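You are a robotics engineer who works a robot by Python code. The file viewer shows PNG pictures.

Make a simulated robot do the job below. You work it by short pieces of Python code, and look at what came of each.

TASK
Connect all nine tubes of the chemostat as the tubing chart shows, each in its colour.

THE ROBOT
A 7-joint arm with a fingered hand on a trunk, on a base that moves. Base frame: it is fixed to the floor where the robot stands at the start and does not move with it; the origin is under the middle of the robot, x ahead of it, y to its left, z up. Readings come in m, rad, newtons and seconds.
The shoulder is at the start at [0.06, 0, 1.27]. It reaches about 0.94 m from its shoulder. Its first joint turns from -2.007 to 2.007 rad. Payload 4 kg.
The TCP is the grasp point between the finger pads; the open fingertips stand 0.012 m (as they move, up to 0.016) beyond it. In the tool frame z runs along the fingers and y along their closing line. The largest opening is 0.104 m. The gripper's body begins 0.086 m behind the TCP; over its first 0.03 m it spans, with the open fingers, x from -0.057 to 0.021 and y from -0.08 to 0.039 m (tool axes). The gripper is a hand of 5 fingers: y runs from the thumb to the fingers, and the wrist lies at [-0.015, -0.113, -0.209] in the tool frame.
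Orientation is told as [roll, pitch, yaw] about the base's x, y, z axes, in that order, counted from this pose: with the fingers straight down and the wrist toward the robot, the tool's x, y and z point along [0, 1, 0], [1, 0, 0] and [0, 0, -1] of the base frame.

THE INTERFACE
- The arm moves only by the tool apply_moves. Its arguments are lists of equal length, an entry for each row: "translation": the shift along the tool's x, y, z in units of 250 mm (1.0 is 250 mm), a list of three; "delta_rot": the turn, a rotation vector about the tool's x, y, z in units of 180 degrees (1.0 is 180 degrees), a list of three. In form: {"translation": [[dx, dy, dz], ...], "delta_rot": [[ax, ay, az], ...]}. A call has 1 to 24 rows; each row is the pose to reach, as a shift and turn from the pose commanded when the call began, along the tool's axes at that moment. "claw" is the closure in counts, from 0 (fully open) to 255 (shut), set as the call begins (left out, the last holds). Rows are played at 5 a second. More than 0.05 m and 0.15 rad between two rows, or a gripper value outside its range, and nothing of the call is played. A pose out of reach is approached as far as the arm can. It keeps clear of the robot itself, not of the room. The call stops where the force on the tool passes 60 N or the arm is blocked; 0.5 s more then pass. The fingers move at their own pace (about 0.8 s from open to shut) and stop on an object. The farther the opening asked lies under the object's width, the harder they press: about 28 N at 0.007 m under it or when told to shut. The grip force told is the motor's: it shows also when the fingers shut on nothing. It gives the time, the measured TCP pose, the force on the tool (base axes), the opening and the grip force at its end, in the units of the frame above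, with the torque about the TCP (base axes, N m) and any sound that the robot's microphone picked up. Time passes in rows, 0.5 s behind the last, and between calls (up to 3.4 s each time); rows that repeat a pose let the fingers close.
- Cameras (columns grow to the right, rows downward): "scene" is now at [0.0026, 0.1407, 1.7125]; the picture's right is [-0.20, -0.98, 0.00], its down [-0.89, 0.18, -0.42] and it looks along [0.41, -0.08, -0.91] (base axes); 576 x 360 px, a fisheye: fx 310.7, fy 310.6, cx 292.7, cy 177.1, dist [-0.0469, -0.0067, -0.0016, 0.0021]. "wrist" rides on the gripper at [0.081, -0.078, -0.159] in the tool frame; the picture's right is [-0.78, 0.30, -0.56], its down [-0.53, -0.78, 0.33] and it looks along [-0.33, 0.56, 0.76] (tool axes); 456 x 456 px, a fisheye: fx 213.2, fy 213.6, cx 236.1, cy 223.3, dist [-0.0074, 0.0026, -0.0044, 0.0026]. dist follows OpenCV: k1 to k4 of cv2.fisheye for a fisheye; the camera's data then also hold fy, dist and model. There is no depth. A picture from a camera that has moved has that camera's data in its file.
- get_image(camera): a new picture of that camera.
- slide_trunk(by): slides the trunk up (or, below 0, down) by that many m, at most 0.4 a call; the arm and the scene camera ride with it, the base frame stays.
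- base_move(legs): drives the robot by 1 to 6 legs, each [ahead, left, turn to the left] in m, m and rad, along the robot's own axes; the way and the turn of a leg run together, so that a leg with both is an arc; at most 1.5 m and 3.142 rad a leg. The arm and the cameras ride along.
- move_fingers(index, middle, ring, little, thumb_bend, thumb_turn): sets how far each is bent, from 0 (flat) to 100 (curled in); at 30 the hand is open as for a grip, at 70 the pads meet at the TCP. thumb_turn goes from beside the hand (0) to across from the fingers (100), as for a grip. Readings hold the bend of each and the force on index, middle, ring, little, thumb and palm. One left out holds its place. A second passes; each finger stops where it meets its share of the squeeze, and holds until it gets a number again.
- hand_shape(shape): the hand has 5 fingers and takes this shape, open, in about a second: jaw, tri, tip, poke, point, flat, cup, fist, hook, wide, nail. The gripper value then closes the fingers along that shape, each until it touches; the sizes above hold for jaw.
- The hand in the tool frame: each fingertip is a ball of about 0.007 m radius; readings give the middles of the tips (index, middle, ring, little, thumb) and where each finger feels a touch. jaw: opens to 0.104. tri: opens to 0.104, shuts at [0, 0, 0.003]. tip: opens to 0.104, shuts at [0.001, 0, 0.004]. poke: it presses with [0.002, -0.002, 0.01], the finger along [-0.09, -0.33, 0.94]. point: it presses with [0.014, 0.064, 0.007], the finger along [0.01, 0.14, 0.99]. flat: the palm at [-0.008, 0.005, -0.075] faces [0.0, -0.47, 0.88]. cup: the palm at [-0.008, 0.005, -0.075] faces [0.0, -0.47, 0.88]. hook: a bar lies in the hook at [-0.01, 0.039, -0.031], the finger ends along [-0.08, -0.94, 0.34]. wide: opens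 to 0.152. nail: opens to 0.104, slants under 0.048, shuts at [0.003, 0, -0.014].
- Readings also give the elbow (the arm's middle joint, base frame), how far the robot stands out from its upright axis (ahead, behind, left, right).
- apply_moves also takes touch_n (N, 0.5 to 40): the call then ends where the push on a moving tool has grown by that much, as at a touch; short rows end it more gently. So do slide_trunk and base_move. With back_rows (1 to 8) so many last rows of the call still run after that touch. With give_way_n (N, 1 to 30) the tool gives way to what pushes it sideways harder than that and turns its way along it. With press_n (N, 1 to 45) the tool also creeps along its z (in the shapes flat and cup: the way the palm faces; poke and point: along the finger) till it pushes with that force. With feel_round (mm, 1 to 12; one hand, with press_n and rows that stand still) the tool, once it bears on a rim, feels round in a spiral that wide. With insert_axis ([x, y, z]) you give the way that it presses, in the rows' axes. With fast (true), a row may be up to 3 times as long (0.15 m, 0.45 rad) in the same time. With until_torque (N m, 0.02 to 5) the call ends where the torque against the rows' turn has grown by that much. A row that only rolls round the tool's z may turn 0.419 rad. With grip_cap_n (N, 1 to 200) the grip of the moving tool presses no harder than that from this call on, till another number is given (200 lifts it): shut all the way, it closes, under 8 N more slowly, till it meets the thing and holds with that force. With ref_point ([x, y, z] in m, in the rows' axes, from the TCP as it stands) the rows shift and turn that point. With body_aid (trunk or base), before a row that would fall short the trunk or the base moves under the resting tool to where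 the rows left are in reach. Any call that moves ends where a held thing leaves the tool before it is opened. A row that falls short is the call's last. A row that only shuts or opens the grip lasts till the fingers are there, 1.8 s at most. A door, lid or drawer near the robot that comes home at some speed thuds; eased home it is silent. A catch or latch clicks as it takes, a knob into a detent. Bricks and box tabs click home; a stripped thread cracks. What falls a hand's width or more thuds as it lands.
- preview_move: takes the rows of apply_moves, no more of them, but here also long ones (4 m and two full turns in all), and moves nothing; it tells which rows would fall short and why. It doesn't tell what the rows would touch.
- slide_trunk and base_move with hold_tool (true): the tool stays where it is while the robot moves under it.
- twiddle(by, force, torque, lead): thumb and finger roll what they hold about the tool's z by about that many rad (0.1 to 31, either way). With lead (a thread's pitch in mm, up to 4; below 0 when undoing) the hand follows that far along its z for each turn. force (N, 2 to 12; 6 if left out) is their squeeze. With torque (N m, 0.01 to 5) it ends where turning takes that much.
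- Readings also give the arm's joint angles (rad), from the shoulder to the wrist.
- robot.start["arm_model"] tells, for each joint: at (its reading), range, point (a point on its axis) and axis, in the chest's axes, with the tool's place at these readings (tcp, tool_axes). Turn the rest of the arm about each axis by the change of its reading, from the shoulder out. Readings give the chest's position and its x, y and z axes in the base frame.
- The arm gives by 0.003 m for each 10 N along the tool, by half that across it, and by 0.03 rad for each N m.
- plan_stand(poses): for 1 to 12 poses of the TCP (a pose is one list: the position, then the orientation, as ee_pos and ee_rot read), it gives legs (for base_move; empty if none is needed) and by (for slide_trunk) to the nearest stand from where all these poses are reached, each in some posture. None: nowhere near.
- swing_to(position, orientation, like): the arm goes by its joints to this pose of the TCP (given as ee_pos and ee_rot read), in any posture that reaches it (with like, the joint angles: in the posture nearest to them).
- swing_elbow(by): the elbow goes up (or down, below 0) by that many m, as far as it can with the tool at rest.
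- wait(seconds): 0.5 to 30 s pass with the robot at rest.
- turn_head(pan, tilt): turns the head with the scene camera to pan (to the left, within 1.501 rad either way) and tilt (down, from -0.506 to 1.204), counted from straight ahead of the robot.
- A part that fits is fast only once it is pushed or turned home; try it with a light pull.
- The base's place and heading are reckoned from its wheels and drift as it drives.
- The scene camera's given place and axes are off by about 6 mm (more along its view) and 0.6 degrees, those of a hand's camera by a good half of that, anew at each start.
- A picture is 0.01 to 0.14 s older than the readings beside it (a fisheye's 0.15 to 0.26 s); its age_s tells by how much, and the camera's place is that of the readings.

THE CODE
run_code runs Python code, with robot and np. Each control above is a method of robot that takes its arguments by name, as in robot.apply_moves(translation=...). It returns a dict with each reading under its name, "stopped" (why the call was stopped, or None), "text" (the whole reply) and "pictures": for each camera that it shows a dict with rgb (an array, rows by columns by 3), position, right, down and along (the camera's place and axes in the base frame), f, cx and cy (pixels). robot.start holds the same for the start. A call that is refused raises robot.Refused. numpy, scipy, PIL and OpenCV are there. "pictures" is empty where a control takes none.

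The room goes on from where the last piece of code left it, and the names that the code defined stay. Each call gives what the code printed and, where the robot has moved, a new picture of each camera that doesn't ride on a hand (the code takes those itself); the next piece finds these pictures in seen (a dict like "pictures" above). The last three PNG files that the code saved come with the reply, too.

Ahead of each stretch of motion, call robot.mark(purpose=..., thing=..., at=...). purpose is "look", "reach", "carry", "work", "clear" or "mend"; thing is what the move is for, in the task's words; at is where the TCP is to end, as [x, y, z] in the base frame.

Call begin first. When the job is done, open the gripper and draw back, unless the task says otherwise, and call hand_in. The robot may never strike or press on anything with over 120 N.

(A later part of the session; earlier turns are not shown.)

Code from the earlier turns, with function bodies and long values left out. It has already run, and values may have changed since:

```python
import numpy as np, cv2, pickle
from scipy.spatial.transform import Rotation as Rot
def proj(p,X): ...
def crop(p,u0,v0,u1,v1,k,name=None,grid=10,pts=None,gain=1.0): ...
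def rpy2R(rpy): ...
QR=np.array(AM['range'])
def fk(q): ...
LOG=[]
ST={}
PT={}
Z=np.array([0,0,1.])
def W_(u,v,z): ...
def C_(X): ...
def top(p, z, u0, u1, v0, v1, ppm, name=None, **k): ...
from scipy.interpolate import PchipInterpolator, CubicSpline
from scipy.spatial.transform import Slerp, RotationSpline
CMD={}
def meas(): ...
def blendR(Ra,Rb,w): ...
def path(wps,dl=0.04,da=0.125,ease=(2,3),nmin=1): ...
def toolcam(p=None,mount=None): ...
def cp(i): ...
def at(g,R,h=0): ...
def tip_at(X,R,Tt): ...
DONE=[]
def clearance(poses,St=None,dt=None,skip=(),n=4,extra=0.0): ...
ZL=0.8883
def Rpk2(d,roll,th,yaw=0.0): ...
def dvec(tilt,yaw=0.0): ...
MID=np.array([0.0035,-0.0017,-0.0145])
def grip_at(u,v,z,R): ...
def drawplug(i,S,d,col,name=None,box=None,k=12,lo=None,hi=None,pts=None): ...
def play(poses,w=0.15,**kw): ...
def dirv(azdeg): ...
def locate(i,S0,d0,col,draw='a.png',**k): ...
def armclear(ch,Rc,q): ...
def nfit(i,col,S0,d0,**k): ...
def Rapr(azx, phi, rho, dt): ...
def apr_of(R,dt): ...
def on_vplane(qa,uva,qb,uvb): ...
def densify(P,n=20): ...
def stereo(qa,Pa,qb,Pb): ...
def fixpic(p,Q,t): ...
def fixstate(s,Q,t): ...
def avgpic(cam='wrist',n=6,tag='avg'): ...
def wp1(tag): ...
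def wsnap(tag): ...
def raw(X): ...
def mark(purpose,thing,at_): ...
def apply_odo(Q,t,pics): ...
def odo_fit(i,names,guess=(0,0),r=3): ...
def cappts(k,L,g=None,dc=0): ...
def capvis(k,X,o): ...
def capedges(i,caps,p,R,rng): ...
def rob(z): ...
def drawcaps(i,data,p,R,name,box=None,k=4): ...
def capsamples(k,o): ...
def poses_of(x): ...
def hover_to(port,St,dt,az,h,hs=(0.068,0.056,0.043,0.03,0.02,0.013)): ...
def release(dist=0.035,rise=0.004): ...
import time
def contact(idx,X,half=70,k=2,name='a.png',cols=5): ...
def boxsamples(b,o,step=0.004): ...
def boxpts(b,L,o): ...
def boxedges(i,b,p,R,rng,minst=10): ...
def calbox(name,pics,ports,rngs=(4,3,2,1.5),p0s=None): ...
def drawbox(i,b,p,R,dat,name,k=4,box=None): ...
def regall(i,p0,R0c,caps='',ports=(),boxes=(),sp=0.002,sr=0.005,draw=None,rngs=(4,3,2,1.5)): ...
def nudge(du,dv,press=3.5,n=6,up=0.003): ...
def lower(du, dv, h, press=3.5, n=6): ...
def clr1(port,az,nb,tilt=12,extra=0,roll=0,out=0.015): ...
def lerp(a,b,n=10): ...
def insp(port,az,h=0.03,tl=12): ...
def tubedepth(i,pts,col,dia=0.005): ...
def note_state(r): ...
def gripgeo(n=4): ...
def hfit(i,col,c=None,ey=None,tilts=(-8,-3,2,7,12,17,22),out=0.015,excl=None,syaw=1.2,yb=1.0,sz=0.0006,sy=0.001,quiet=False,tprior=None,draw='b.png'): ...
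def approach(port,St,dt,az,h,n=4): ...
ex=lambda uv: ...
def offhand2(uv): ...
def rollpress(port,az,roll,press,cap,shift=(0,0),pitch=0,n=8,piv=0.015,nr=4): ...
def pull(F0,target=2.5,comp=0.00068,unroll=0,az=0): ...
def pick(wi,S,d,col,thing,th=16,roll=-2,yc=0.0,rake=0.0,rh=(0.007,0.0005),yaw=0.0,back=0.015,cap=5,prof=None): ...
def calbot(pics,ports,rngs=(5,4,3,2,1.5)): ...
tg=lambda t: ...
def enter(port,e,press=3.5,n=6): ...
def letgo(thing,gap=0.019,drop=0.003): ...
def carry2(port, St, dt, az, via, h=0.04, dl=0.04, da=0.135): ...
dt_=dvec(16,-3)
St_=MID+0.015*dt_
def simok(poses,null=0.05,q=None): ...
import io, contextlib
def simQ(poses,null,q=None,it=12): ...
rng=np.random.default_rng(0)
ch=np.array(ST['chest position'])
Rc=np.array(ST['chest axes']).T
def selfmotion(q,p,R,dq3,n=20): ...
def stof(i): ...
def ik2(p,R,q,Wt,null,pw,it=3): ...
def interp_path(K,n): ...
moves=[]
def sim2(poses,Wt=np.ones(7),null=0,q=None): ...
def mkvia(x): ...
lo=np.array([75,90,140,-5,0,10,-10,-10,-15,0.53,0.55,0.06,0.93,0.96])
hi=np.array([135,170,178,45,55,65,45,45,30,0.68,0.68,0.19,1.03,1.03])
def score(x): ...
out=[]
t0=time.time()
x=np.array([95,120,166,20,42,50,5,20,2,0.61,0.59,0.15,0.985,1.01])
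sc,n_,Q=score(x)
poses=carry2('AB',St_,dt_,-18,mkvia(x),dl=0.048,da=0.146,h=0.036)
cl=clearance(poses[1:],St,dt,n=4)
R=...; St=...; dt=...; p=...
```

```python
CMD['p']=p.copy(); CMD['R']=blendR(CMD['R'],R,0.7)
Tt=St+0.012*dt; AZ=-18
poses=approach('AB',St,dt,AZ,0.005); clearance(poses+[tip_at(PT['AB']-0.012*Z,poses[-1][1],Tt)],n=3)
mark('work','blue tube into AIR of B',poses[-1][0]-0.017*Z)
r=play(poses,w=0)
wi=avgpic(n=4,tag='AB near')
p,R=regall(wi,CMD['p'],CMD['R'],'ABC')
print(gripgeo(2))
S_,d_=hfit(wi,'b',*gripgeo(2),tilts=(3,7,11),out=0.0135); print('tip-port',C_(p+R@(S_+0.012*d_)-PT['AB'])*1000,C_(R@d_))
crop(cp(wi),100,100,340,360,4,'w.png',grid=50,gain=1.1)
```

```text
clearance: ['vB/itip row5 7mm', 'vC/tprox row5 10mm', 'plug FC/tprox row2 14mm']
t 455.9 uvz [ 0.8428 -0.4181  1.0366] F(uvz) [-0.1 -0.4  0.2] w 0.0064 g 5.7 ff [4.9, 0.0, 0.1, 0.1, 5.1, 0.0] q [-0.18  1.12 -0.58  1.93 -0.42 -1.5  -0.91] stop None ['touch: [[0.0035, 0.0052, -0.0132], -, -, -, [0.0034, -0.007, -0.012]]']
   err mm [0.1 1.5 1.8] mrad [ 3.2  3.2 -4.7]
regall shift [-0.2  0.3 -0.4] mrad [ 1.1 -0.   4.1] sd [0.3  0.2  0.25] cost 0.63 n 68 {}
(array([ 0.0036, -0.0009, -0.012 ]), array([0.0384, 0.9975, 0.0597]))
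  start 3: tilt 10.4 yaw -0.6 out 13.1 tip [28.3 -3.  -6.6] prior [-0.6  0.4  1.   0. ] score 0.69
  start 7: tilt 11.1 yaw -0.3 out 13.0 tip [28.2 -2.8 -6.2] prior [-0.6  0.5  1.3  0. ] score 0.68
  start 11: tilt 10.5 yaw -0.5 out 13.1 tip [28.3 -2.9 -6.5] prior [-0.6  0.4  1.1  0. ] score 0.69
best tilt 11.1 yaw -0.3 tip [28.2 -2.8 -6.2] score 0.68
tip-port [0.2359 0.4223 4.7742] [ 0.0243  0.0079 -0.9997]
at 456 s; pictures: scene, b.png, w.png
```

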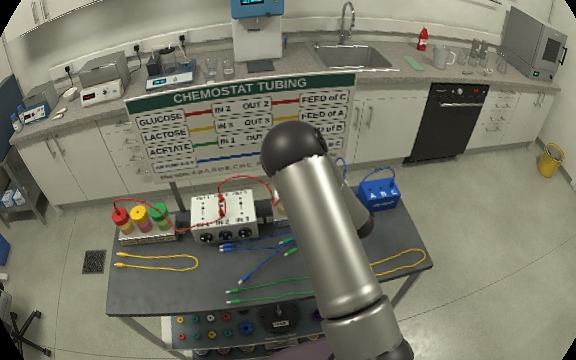

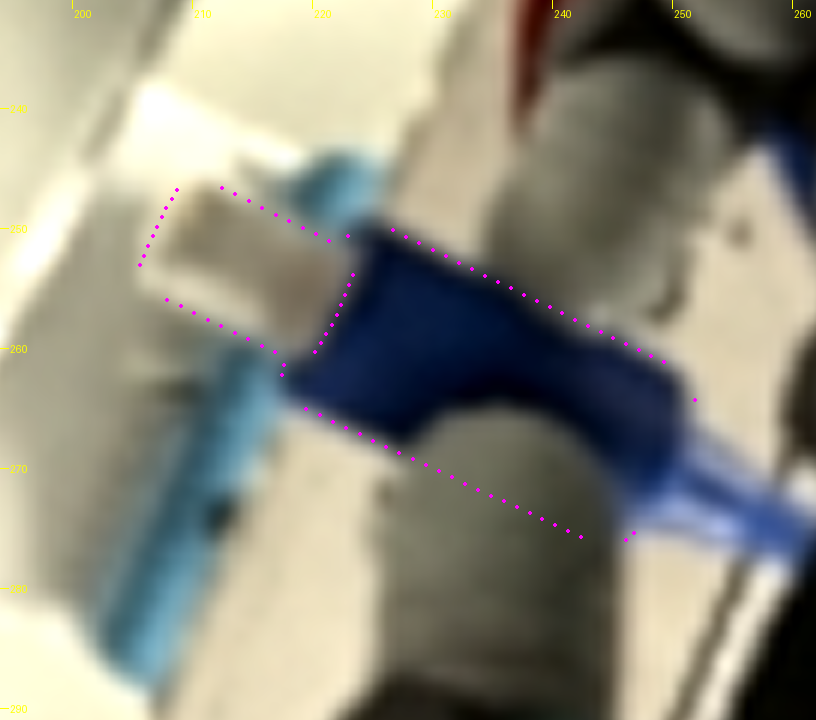

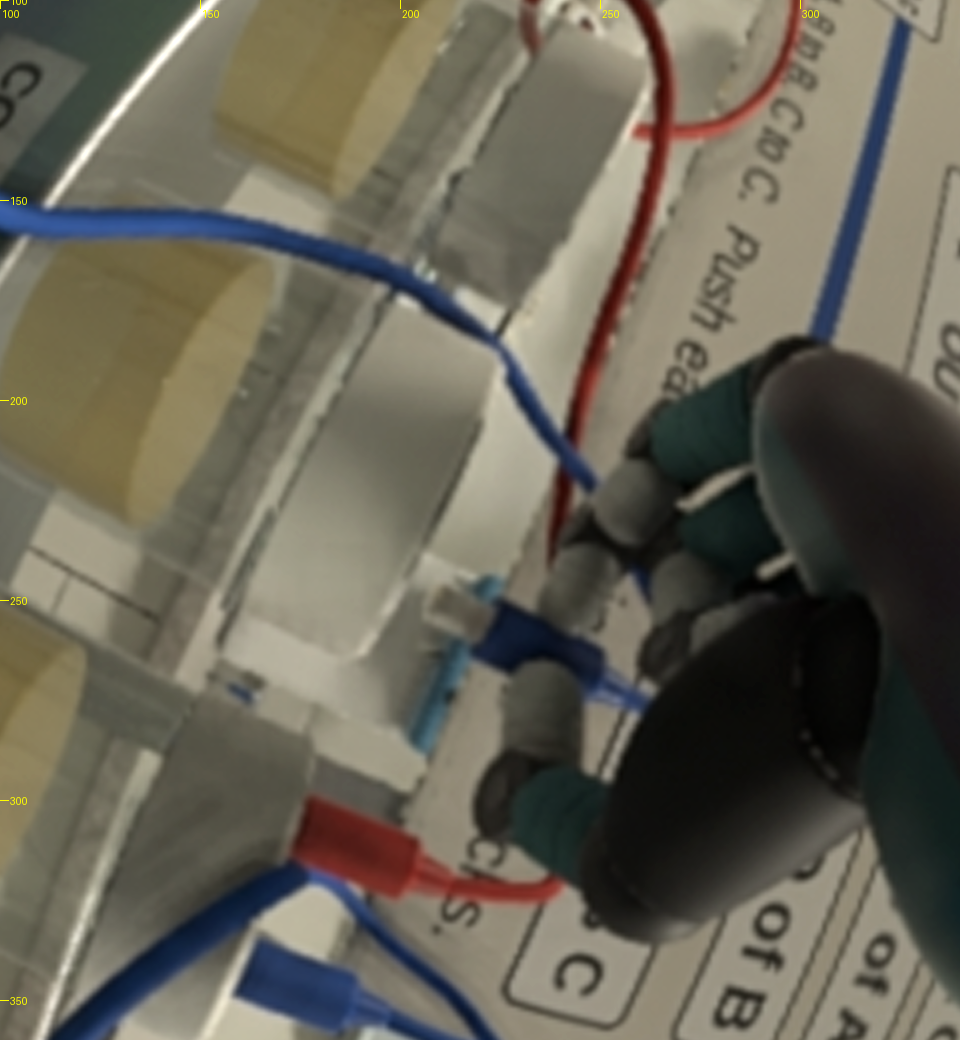

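```python
St,dt=S_,d_; Tt=St+0.012*dt; e=C_(p+R@Tt-PT['AB']); e[0]-=0.0003
dep=enter('AB',e)
if dep>0.003:
    r=rollpress('AB',AZ,5,20,24,n=10,nr=5,piv=0.011)
wi=avgpic(n=2,tag='AB set')
p,R=regall(wi,meas()[0],meas()[1],'ABC',sr=0.015); print('tip-port',C_(p+R@Tt-PT['AB'])*1000)
drawplug(wi,St,dt,'b','b.png',k=12)
```

```text
t 458.0 uvz [ 0.8441 -0.4202  1.0273] F(uvz) [-0.2 -0.3  2.2] w 0.0063 g 13.3 ff [10.6, 0.1, 0.1, 0.0, 10.8, 0.0] q [-0.17  1.14 -0.57  1.91 -0.41 -1.51 -0.92] stop None ['mean force: [0.05, -0.5, 2.74]', 'touch: [[0.0035, 0.0049, -0.0101], -, -, -, [0.0054, -0.0075, -0.0103]]']
depth by readings 4.5 mm [0.0041, 0.0092, -0.0139] [0.0027, -0.0117, -0.0151] None
t 460.4 uvz [ 0.8422 -0.4202  1.015 ] F(uvz) [-2.9 -2.  17.4] w 0.0057 g 24.3 ff [22.0, 0.0, 0.0, 0.1, 24.2, 0.0] q [-0.13  1.2  -0.52  1.88 -0.38 -1.57 -0.9 ] stop None ['mean force: [-2.02, -2.83, 14.98]', 'touch: [[0.0007, 0.0051, -0.0099], -, -, -, [0.0018, -0.0068, -0.0101]]', 'heard: snap']
sank 12.4 [0.0029, 0.0104, -0.013] [-0.0002, -0.0119, -0.0158] M about grip uvz [-0.057 -0.052  0.022] heard snap
regall shift [-0.2 -0.8 -0.4] mrad [12.3  2.2 -4.2] sd [0.29 0.14 0.36] cost 0.69 n 78 {}
tip-port [  0.5797   1.1284 -15.1446]
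at 460 s; pictures: scene, b.png
```

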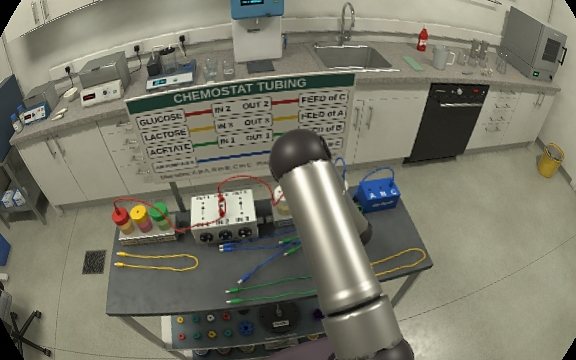

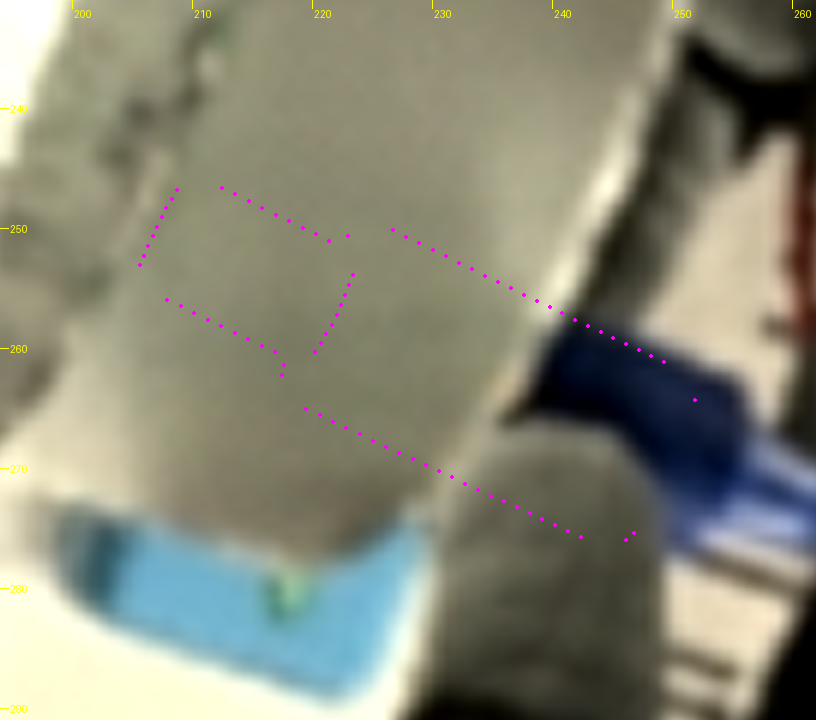

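```python
mark('work','light pull on the blue tube at AIR of B',CMD['p']+0.004*Z)
r=pull(17.4,unroll=4,az=AZ,comp=0.00064); DONE.append('AB')
si=avgpic('scene',6)
top(cp(si),ZL,0.52,0.80,-0.42,-0.02,3200,'a.png',grid=0.02,gain=1.3)
```

```text
t 461.9 uvz [ 0.8429 -0.4203  1.0205] F(uvz) [-1.2 -1.4 -6.9] w 0.0063 g 9.3 ff [9.2, 0.1, 0.1, 0.0, 11.0, 0.0] q [-0.17  1.16 -0.56  1.9  -0.4  -1.52 -0.92] stop None ['mean force: [-1.27, -1.08, -7.3]', 'touch: [[0.0006, 0.0046, -0.0103], -, -, -, [0.0052, -0.0079, -0.0116]]']
   err mm [ 0.2 -0.  -7.6] mrad [-6.2  1.6 -4.7]
rose 5.5 None mean F [-1.27, -1.08, -7.3] [0.0034, 0.0091, -0.0132]
at 462 s; pictures: scene, a.png
```

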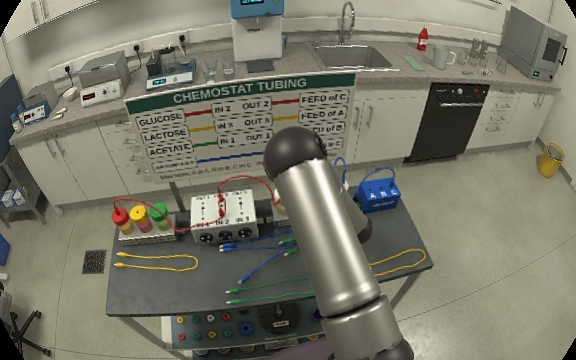

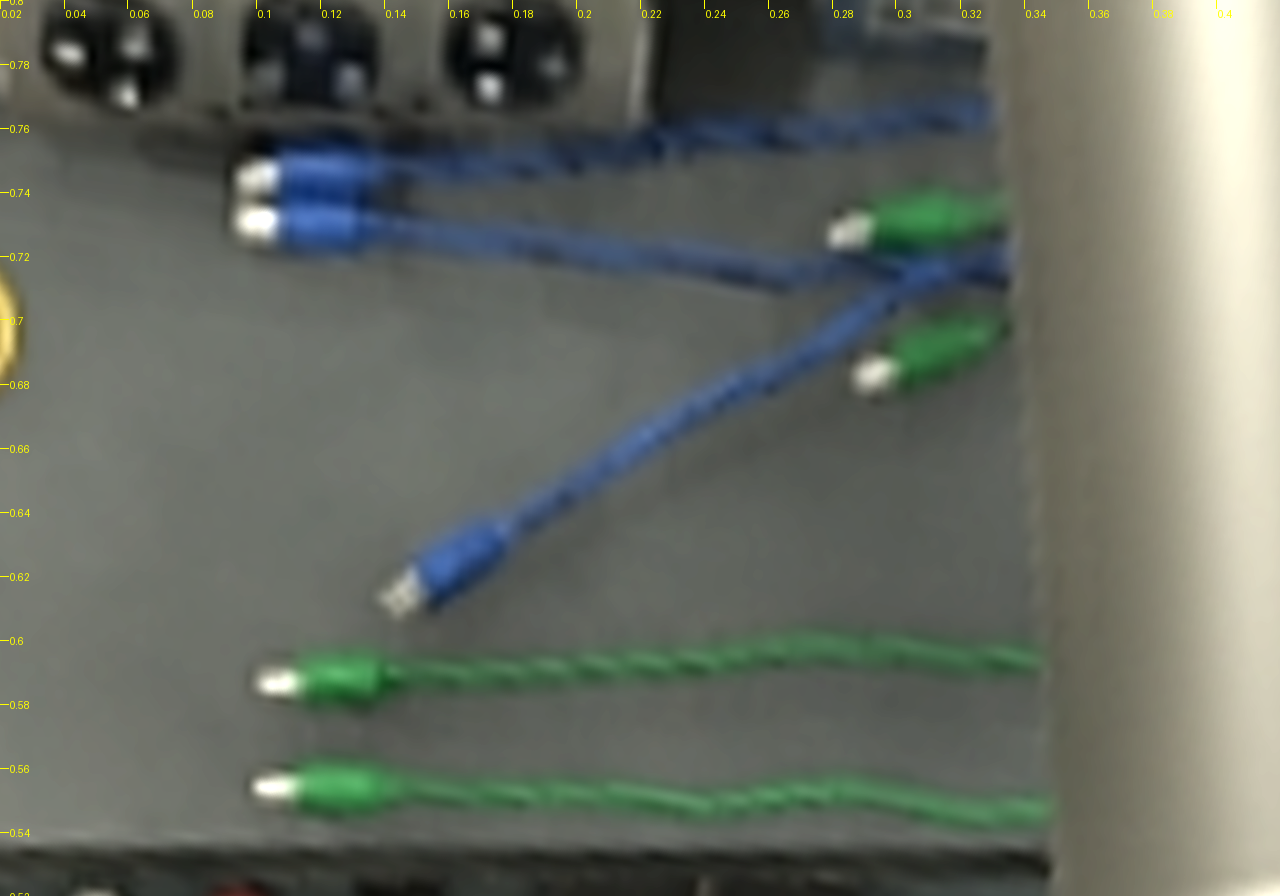

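```python
S,d=locate(si,W_(0.617,-0.149,ZL),dirv(124),'b',draw=None,mask=False,rng=0.004,daz=6)
S=W_(0.617,-0.149,ZL); d=dirv(124)
Rp=Rpk2(d,0,20); g=S-0.016*d; hov=at(g,Rp,0.028)
p0,R0c=letgo('blue tube at AIR of B',drop=0.004)
wps=[(p0-0.035*R0c[:,2]+0.006*Z,R0c),grip_at(0.715,-0.33,1.03,blendR(R0c,Rp,0.3)),grip_at(0.638,-0.185,0.97,blendR(R0c,Rp,0.9)),hov]
poses=path(wps,dl=0.035,da=0.135,ease=(2,2)); print(len(poses)); cl=clearance(poses[1:]); print(np.round(sim2(poses)[0][::4],2))
mark('reach','blue tube, other plug',at(g,Rp)[0])
r=play(poses,w=0.8)
wi=avgpic(n=3,tag='hover b1a')
S,d=locate(wi,S,d,'b',rng=0.012,daz=18,sz=0.0007,sd_=0.06)
crop(cp(wi),0,0,456,456,2.2,'w.png',grid=50,gain=1.1)
```

```text
search score 1.11
lying S [ 0.6171 -0.1512  0.8883] az 120.9 el -0.1 cost 0.43
t 462.9 uvz [ 0.8445 -0.4192  1.018 ] F(uvz) [-0.9  0.1 -0.4] w 0.0212 g 0.1 ff [0.1, 0.0, 0.1, 0.0, 0.0, 0.1] q [-0.16  1.17 -0.55  1.9  -0.4  -1.52 -0.92] stop None []
   err mm [ 1.6  1.1 -1.1] mrad [ 1.1 -0.9 -0. ]
18
clearance: ['vB/itip row0 20mm', 'plug AB/itip row0 22mm', 'table/itip row16 27mm', 'vA/ipip row0 32mm']
[[-0.16  1.17 -0.55  1.9  -0.4  -1.52 -0.92]
 [-0.26  0.99 -0.52  2.2  -0.4  -1.48 -0.87]
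 [-0.35  0.7  -0.42  2.32 -0.48 -1.   -0.48]
 [-0.27  0.61 -0.2   2.26 -0.69 -0.63  0.08]
 [-0.09  0.82  0.07  2.13 -0.95 -0.55  0.61]]
t 467.0 uvz [ 0.6248 -0.1579  0.8999] F(uvz) [-0.4 -0.9 -0.3] w 0.0193 g 0.1 ff [0.1, 0.1, 0.0, 0.1, 0.1, 0.1] q [-0.07  0.94  0.1   2.08 -0.94 -0.58  0.62] stop None []
   err mm [-0.4  1.8 -1.9] mrad [ 1.1 -2.   0.2]
search score 1.10
lying S [ 0.6149 -0.1523  0.8875] az 123.2 el -1.7 cost 0.40
at 467 s; pictures: scene, a.png, w.png
```

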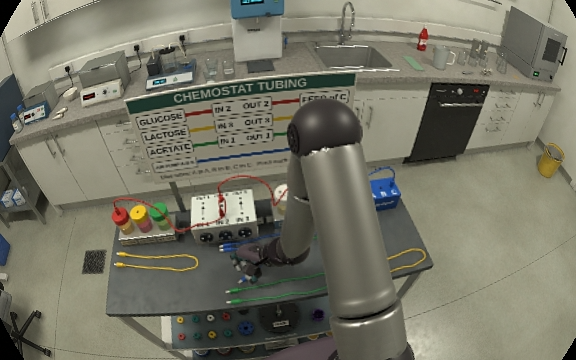

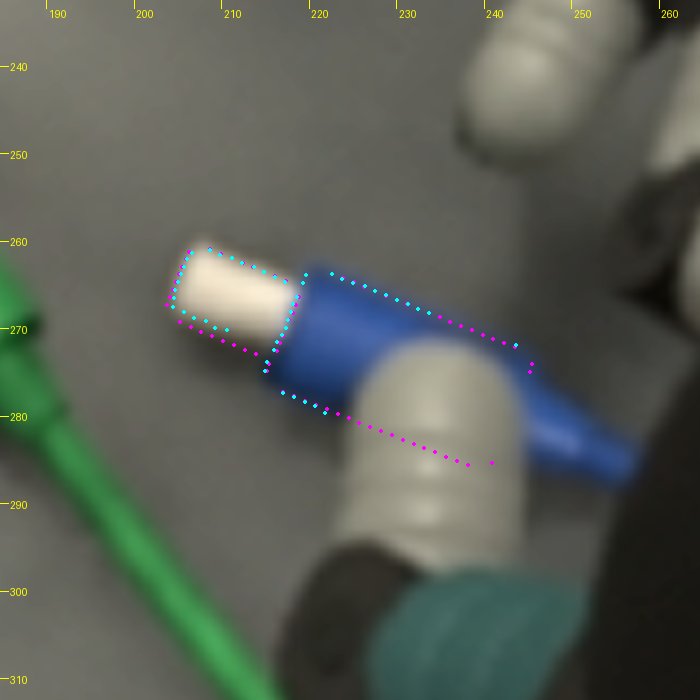

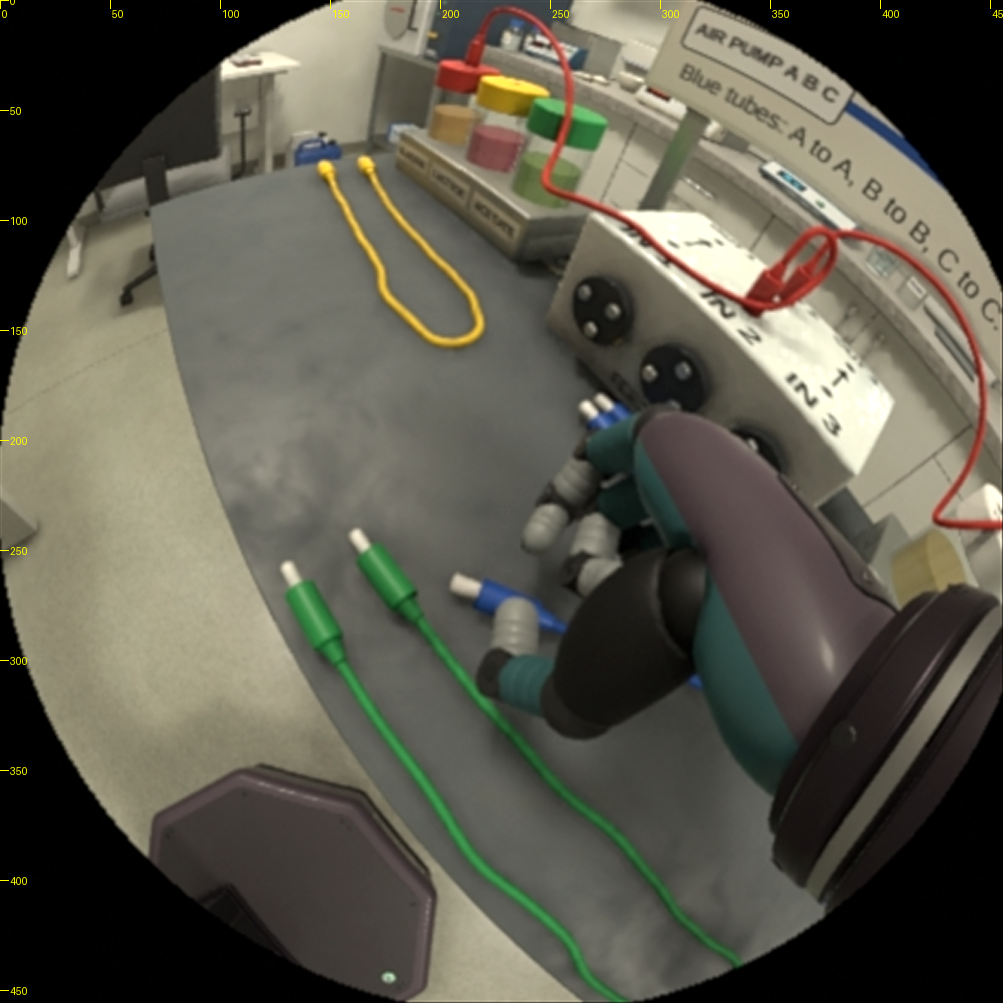

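```python
res=pick(wi,S,d,'b','blue tube, other plug',th=20,roll=0.5,yc=0.0015,rake=-0.002,rh=(0.007,0.002),back=0.0165)
if res: wi,St,dt=res
dt_=dvec(17,-3); St_=MID+0.015*dt_
via=[(0.07,0.625,-0.165,0.90,123,3,0),(0.25,0.63,-0.25,0.99,130,30,0),(0.5,0.645,-0.44,1.02,145,55,0),(0.72,0.70,-0.575,1.02,152,75,0),(0.88,0.785,-0.622,1.018,154,87,0)]
poses=carry2('PB',St_,dt_,-26,via,dl=0.042,da=0.135,h=0.034); print(len(poses)); cl=clearance(poses[3:],St,dt,n=4); Q,e=sim2(poses); print(np.round(Q[::3],2),e)
```

```text
t 469.6 uvz [ 0.6273 -0.1617  0.8735] F(uvz) [-0.2  0.2  0.6] w 0.0193 g 0.1 ff [0.0, 0.0, 0.0, 0.0, 0.0, 0.1] q [-0.07  1.02  0.08  2.04 -0.9  -0.62  0.57] stop stopped in row 9: the force on the tool changed by as much as was asked; the commanded pose now lies on the row's line, as far along as the tool got ["stopped in row 9: the force on the tool changed by as much as was asked; the commanded pose now lies on the row's line, as far along as the tool got"]
pinch centre off goal mm [ 1.2 -0.1 -0.8] None
t 471.9 uvz [ 0.6269 -0.1619  0.8738] F(uvz) [0.1 2.  2.6] w 0.0085 g 4.7 ff [6.9, 0.1, 0.1, 0.0, 4.2, 0.1] q [-0.08  1.02  0.09  2.04 -0.9  -0.6   0.58] stop None ['mean force: [-0.01, 0.83, 3.96]', 'touch: [[0.0015, 0.0082, -0.0115], -, -, -, [0.0027, -0.0073, -0.0155]]']
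[0.0032, 0.0103, -0.0132] [0.003, -0.013, -0.0149] [[0.0015, 0.0082, -0.0115], None, None, None, [0.0027, -0.0073, -0.0155]]
contact middle [  2.1   0.5 -13.5]
  start 20: tilt 24.8 yaw 1.5 out 16.1 tip [27.6 -0.5 -0.8] prior [-0.5  0.4  1.1  0.9] score 0.62
  start 24: tilt 24.6 yaw 1.0 out 16.2 tip [27.6 -0.6 -0.8] prior [-0.3  0.4  0.9  0.9] score 0.69
best tilt 24.8 yaw 1.5 tip [27.6 -0.5 -0.8] score 0.62
start [126.2  -3.    0.6] end mismatch 0.0 0.0
19
clearance: ['plug PC/tprox row15 25mm', 'air/plugtip row15 33mm', 'vC/ipip row13 64mm', 'plug AC/ipip row13 70mm']
[[-0.08  1.02  0.09  2.04 -0.9  -0.6   0.58]
 [-0.31  0.76 -0.06  2.21 -0.56 -0.51  0.37]
 [-0.51  0.54 -0.37  2.38 -0.45 -0.52 -0.01]
 [-0.26  0.57 -0.59  2.44 -0.78 -0.86 -0.29]
 [ 0.07  0.82 -0.69  2.27 -0.95 -1.31 -0.56]
 [ 0.27  1.06 -0.63  1.92 -0.85 -1.51 -0.71]
 [ 0.32  1.19 -0.57  1.6  -0.75 -1.43 -0.68]] 1.3199857251845896e-11
at 472 s; pictures: scene, b.png
```

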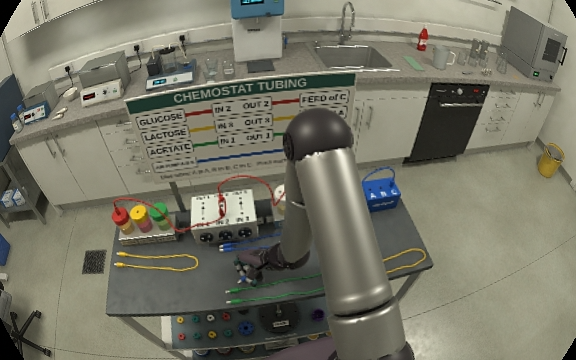

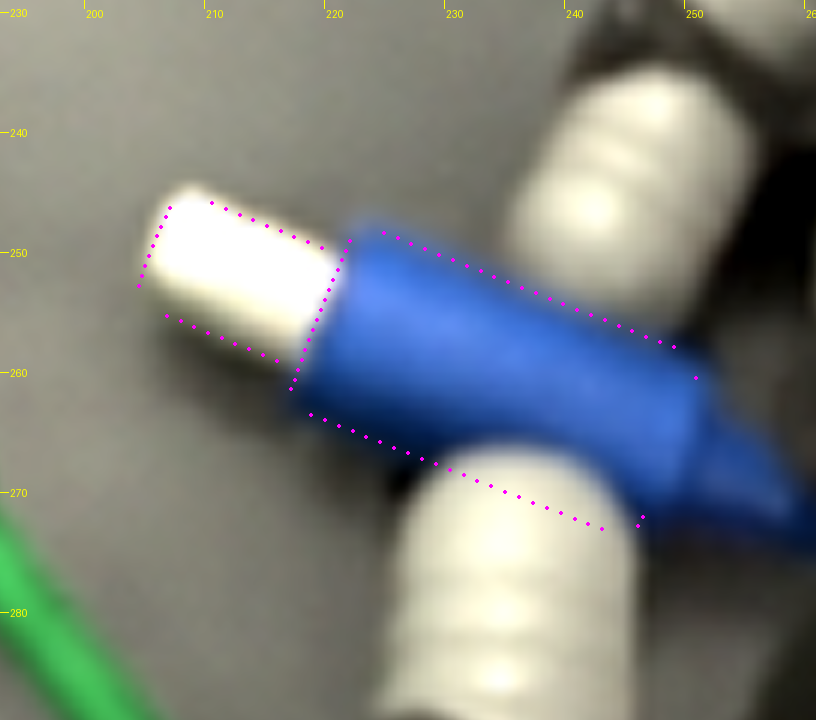

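```python
AZ=-26
mark('carry','blue tube to AIR PUMP B',insp('PB',AZ,-0.012)[0])
r=play(poses,claw=255,grip_cap_n=13,w=0.7)
wi=avgpic(n=4,tag='PB high')
c_,e_=gripgeo(1); print(c_)
St,dt=hfit(wi,'b',c_,e_,tilts=(2,8,14,20,26),syaw=2)
crop(cp(wi),0,0,456,456,2.2,'w.png',grid=50,gain=1.1)
p,R=regall(wi,CMD['p'],CMD['R'],'',('PA','PB'),['air'],draw='a.png',rngs=(5,4,3,2,1.5))
print('tip-port',C_(p+R@(St+0.012*dt)-PT['PB'])*1000,C_(R@dt))
```

```text
t 477.0 uvz [ 0.8445 -0.6478  1.0139] F(uvz) [-0.6  0.7  0.6] w 0.0064 g 5.3 ff [6.9, 0.0, 0.0, 0.0, 7.1, 0.0] q [ 0.33  1.2  -0.56  1.57 -0.76 -1.4  -0.67] stop None ['touch: [[0.0032, 0.0048, -0.0134], -, -, -, [0.0032, -0.0078, -0.014]]']
   err mm [ 3.8  0.4 -1. ] mrad [ 3.8  1.7 -0.3]
[ 0.0032 -0.0015 -0.0137]
  start 2: tilt 0.5 yaw -0.6 out 13.8 tip [ 29.   -1.1 -13. ] prior [ 1.9 -0.7  0.1  0. ] score 1.73
  start 8: tilt 29.2 yaw -6.2 out 14.6 tip [26.3 -6.  -0.2] prior [-0.4 -0.2 -1.6  0. ] score 0.53
  start 14: tilt 29.2 yaw -6.1 out 14.6 tip [26.3 -6.  -0.2] prior [-0.5 -0.2 -1.6  0. ] score 0.53
  start 20: tilt 29.0 yaw -6.2 out 14.6 tip [26.4 -6.  -0.3] prior [-0.5 -0.2 -1.6  0. ] score 0.52
  start 26: tilt 29.0 yaw -6.2 out 14.6 tip [26.4 -6.1 -0.4] prior [-0.5 -0.2 -1.6  0. ] score 0.51
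best tilt 29.0 yaw -6.2 tip [26.4 -6.1 -0.4] score 0.51
regall shift [-1.  -0.5 -1. ] mrad [-1.   1.2  0.7] sd [0.25 0.19 0.06] cost 0.41 n 98 {'PA': [2.0, 1.8], 'PB': [1.1, 0.8]}
tip-port [ 6.4443 -5.8633 33.1436] [ 0.1566 -0.1424 -0.9773]
at 479 s; pictures: scene, b.png, w.png, a.png
```

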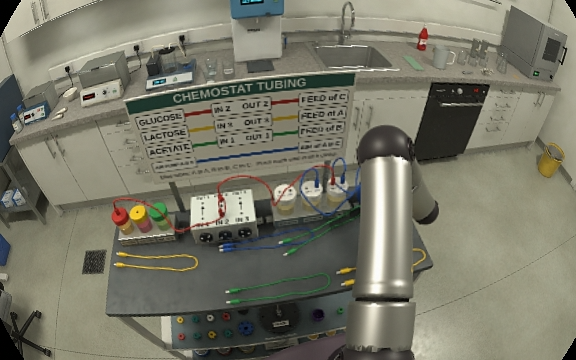

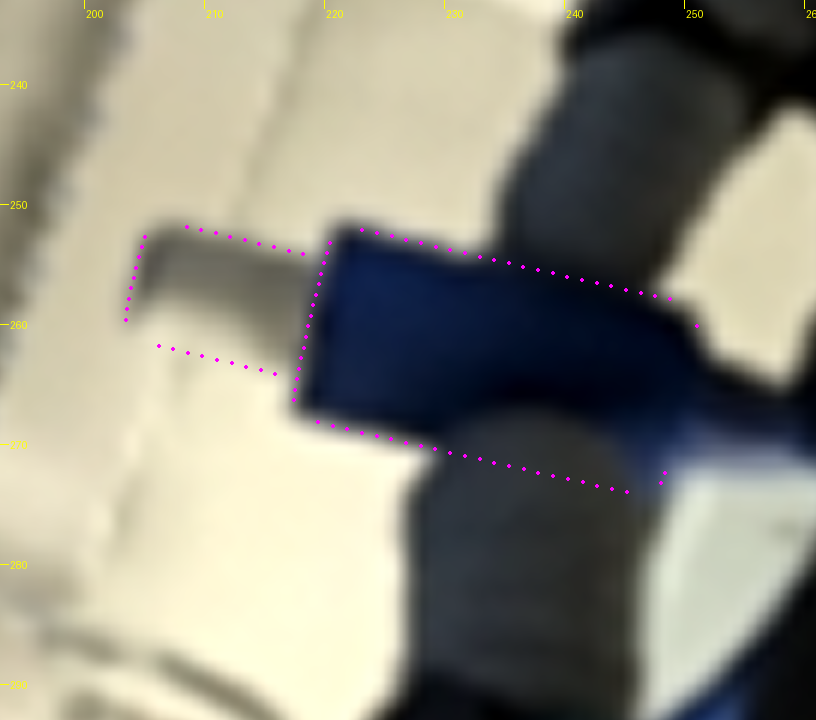

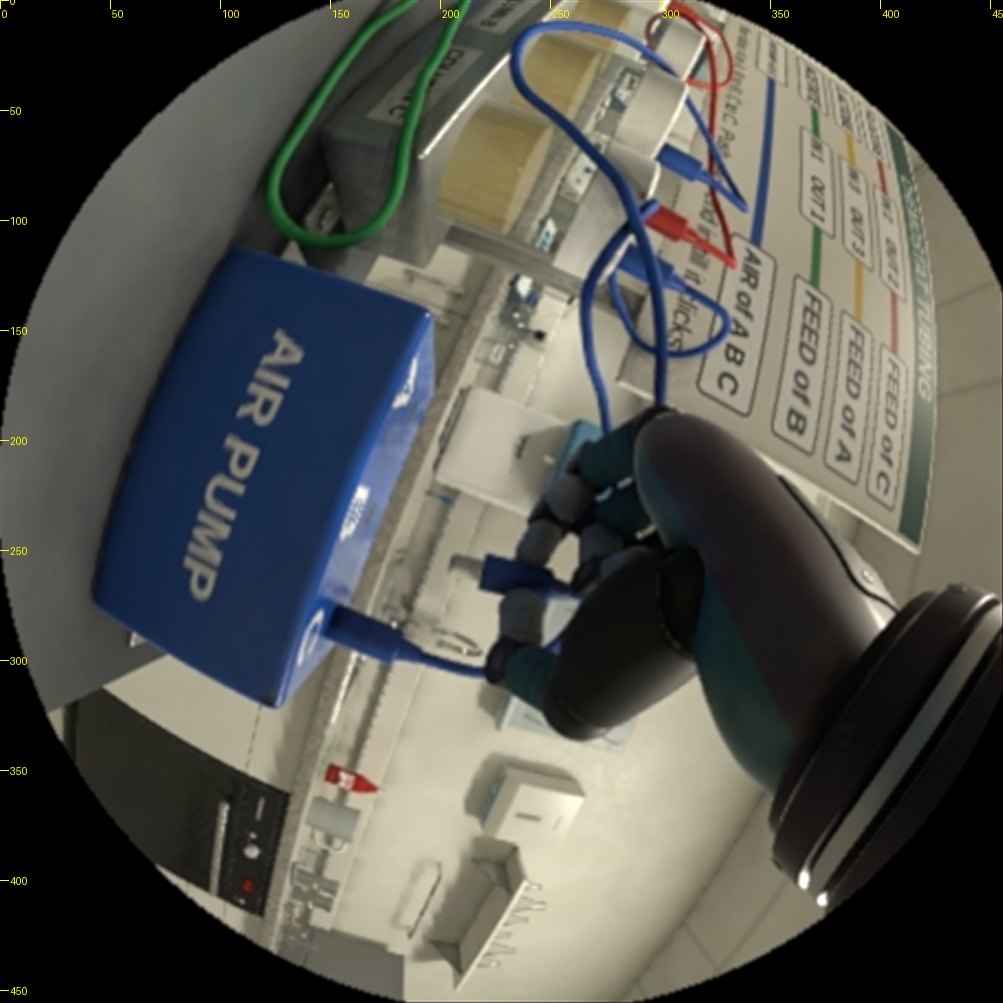

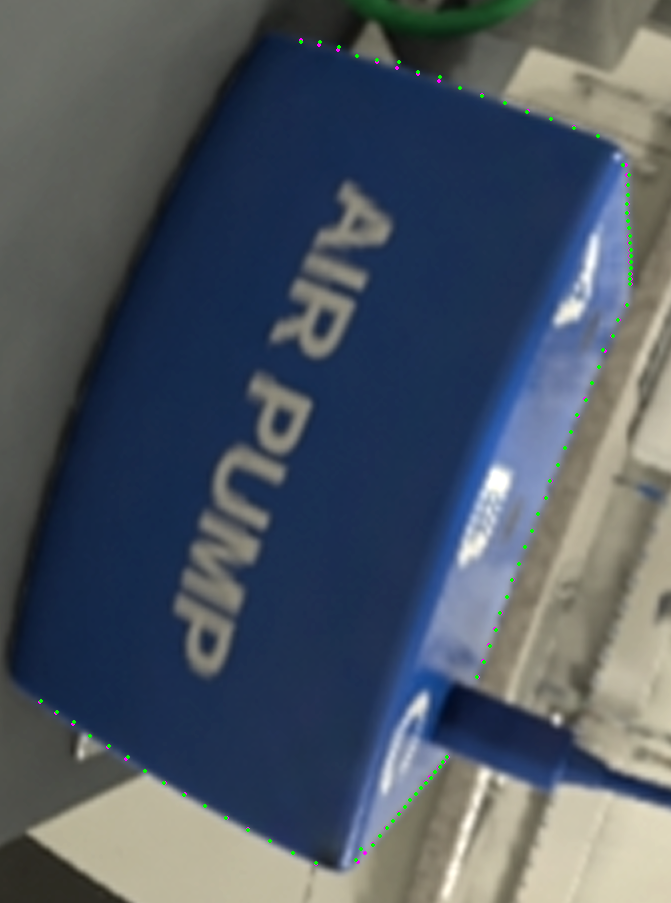

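```python
p,R=regall(wi,CMD['p'],CMD['R'],'',(),['air'],rngs=(5,4,3,2,1.5))
CMD['p']=p.copy(); CMD['R']=blendR(CMD['R'],R,0.7)
Tt=St+0.012*dt
poses=approach('PB',St,dt,AZ,0.005); clearance(poses+[tip_at(PT['PB']-0.012*Z,poses[-1][1],Tt)],n=3)
mark('work','blue tube into AIR PUMP B',poses[-1][0]-0.017*Z)
r=play(poses,w=0)
wi=avgpic(n=4,tag='PB near')
p,R=regall(wi,CMD['p'],CMD['R'],'',(),['air'],draw='a.png')
print(gripgeo(2))
S_,d_=hfit(wi,'b',*gripgeo(2),tilts=(20,25,30,35),syaw=2); print('tip-port',C_(p+R@(S_+0.012*d_)-PT['PB'])*1000,C_(R@d_))
crop(cp(wi),100,100,340,360,4,'w.png',grid=50,gain=1.1,pts=proj(toolcam(LOG[wi]),(np.array([PT['PB'],PT['PA']])-p)@R))
```

```text
regall shift [-1.  -0.4 -1. ] mrad [-1.2  0.8  1.1] sd [0.25 0.19 0.06] cost 0.28 n 94 {}
clearance: ['air/tprox row5 7mm', 'plug PC/tprox row4 12mm', 'table/cam row5 57mm']
t 481.0 uvz [ 0.8397 -0.6463  0.9844] F(uvz) [ 0.   0.3 -0.5] w 0.0064 g 6.0 ff [6.9, 0.0, 0.0, 0.0, 7.0, 0.0] q [ 0.34  1.2  -0.56  1.53 -0.86 -1.3  -0.45] stop None ['touch: [[0.0026, 0.0049, -0.014], -, -, -, [0.0029, -0.0079, -0.0139]]']
   err mm [0.  0.1 1.3] mrad [-0.9 -2.6  0.2]
regall shift [-0.9 -0.5 -0. ] mrad [-2.3 -0.6  1.2] sd [0.23 0.15 0.07] cost 0.18 n 88 {}
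(array([ 0.003 , -0.0015, -0.0138]), array([0.0303, 0.9958, 0.0866]))
  start 20: tilt 29.7 yaw -6.5 out 14.9 tip [26.1 -6.2  0.1] prior [-0.4  0.1 -1.8  0. ] score 0.62
  start 25: tilt 30.1 yaw -6.6 out 14.8 tip [26.  -6.2  0.2] prior [-0.4  0.  -1.8  0. ] score 0.64
  start 30: tilt 30.0 yaw -6.4 out 14.8 tip [26.  -6.1  0.2] prior [-0.4  0.1 -1.7  0. ] score 0.63
  start 35: tilt 29.9 yaw -6.5 out 14.8 tip [26.1 -6.1  0.2] prior [-0.4  0.  -1.8  0. ] score 0.61
best tilt 29.9 yaw -6.5 tip [26.1 -6.1  0.2] score 0.61
tip-port [-0.3741 -0.9267  5.0261] [ 0.0128 -0.0147 -0.9998]
at 483 s; pictures: scene, a.png, b.png, w.png
```

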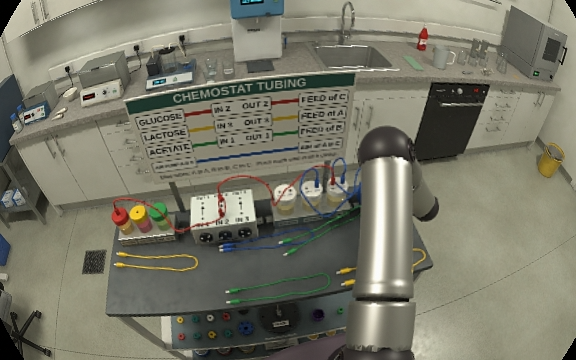

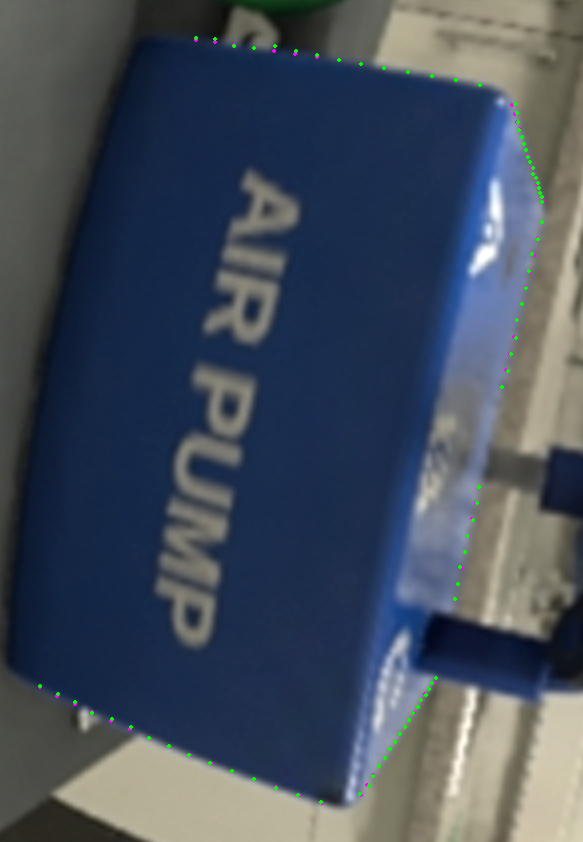

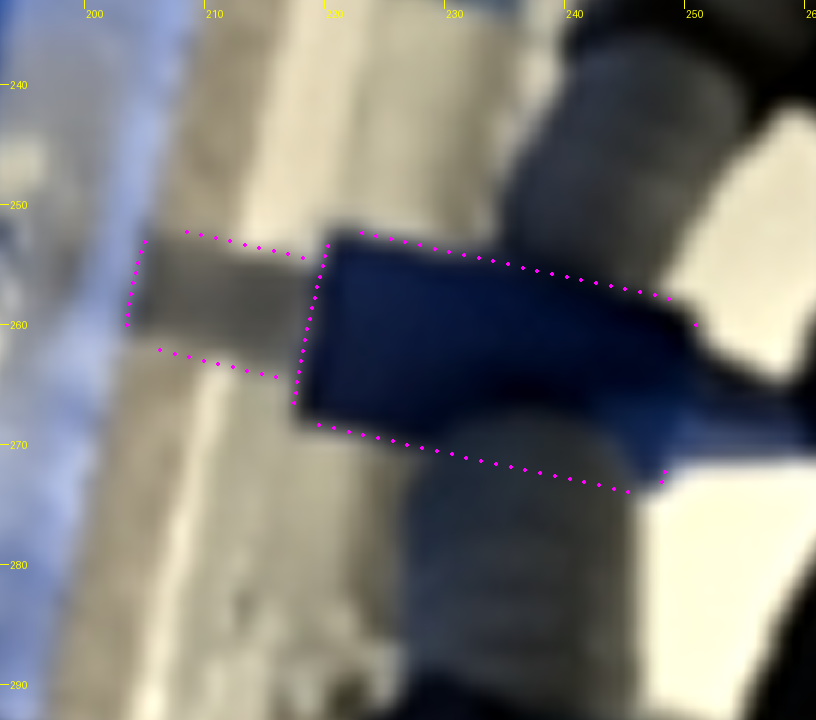

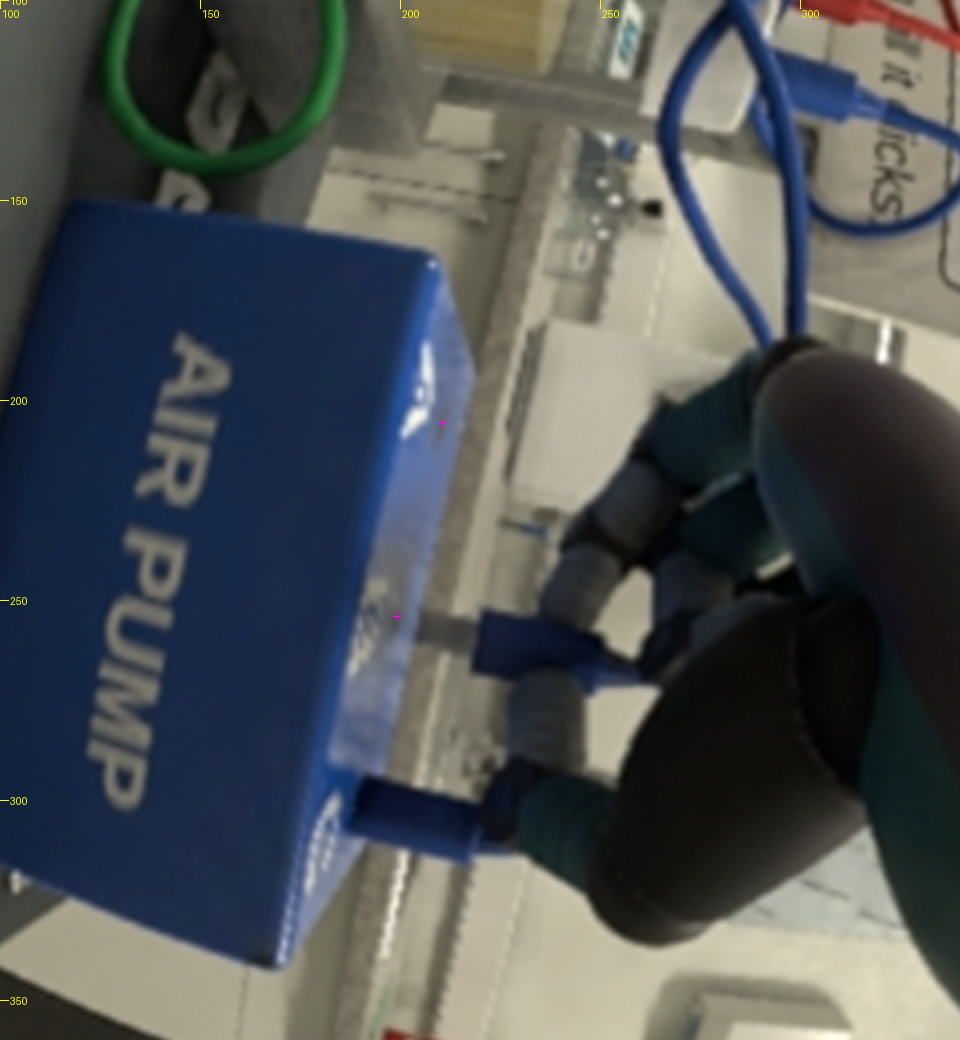

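```python
St,dt=S_,d_; Tt=St+0.012*dt; e=C_(p+R@Tt-PT['PB'])
dep=enter('PB',e)
if dep>0.003:
    r=rollpress('PB',AZ,4,20,24,n=10,nr=5,piv=0.012)
wi=avgpic(n=2,tag='PB set')
p,R=regall(wi,meas()[0],meas()[1],'',(),['air'],sr=0.015); print('tip-port',C_(p+R@Tt-PT['PB'])*1000)
drawplug(wi,St,dt,'b','b.png',k=12)
```

```text
t 489.2 uvz [ 0.8416 -0.6459  0.9753] F(uvz) [ 0.5 -0.3  2.7] w 0.0065 g 13.2 ff [12.1, 0.1, 0.0, 0.0, 11.9, 0.1] q [ 0.34  1.23 -0.55  1.52 -0.84 -1.3  -0.46] stop None ['mean force: [0.3, 0.28, 3.07]', 'touch: [[0.0027, 0.0051, -0.013], -, -, -, [0.0032, -0.0075, -0.0132]]']
depth by readings 4.1 mm [0.0029, 0.0087, -0.0134] [0.001, -0.0129, -0.0146] None
t 491.7 uvz [ 0.8409 -0.6466  0.9652] F(uvz) [-4.1 -0.4 17.4] w 0.0067 g 24.2 ff [23.2, 0.1, 0.0, 0.0, 24.3, 0.0] q [ 0.38  1.27 -0.52  1.48 -0.83 -1.34 -0.44] stop None ['mean force: [-2.97, -2.17, 13.16]', 'touch: [[0.0025, 0.0053, -0.0136], -, -, -, [0.0024, -0.008, -0.0116]]', 'heard: snap']
sank 10.2 [0.0038, 0.0092, -0.0137] [-0.0005, -0.0116, -0.0152] M about grip uvz [-0.028  0.011  0.004] heard snap
regall shift [-2.1 -0.2 -0.3] mrad [-1.6 -9.3 -0.3] sd [0.35 0.27 0.07] cost 0.39 n 86 {}
tip-port [  0.528    0.5535 -13.4765]
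at 492 s; pictures: scene, b.png
```

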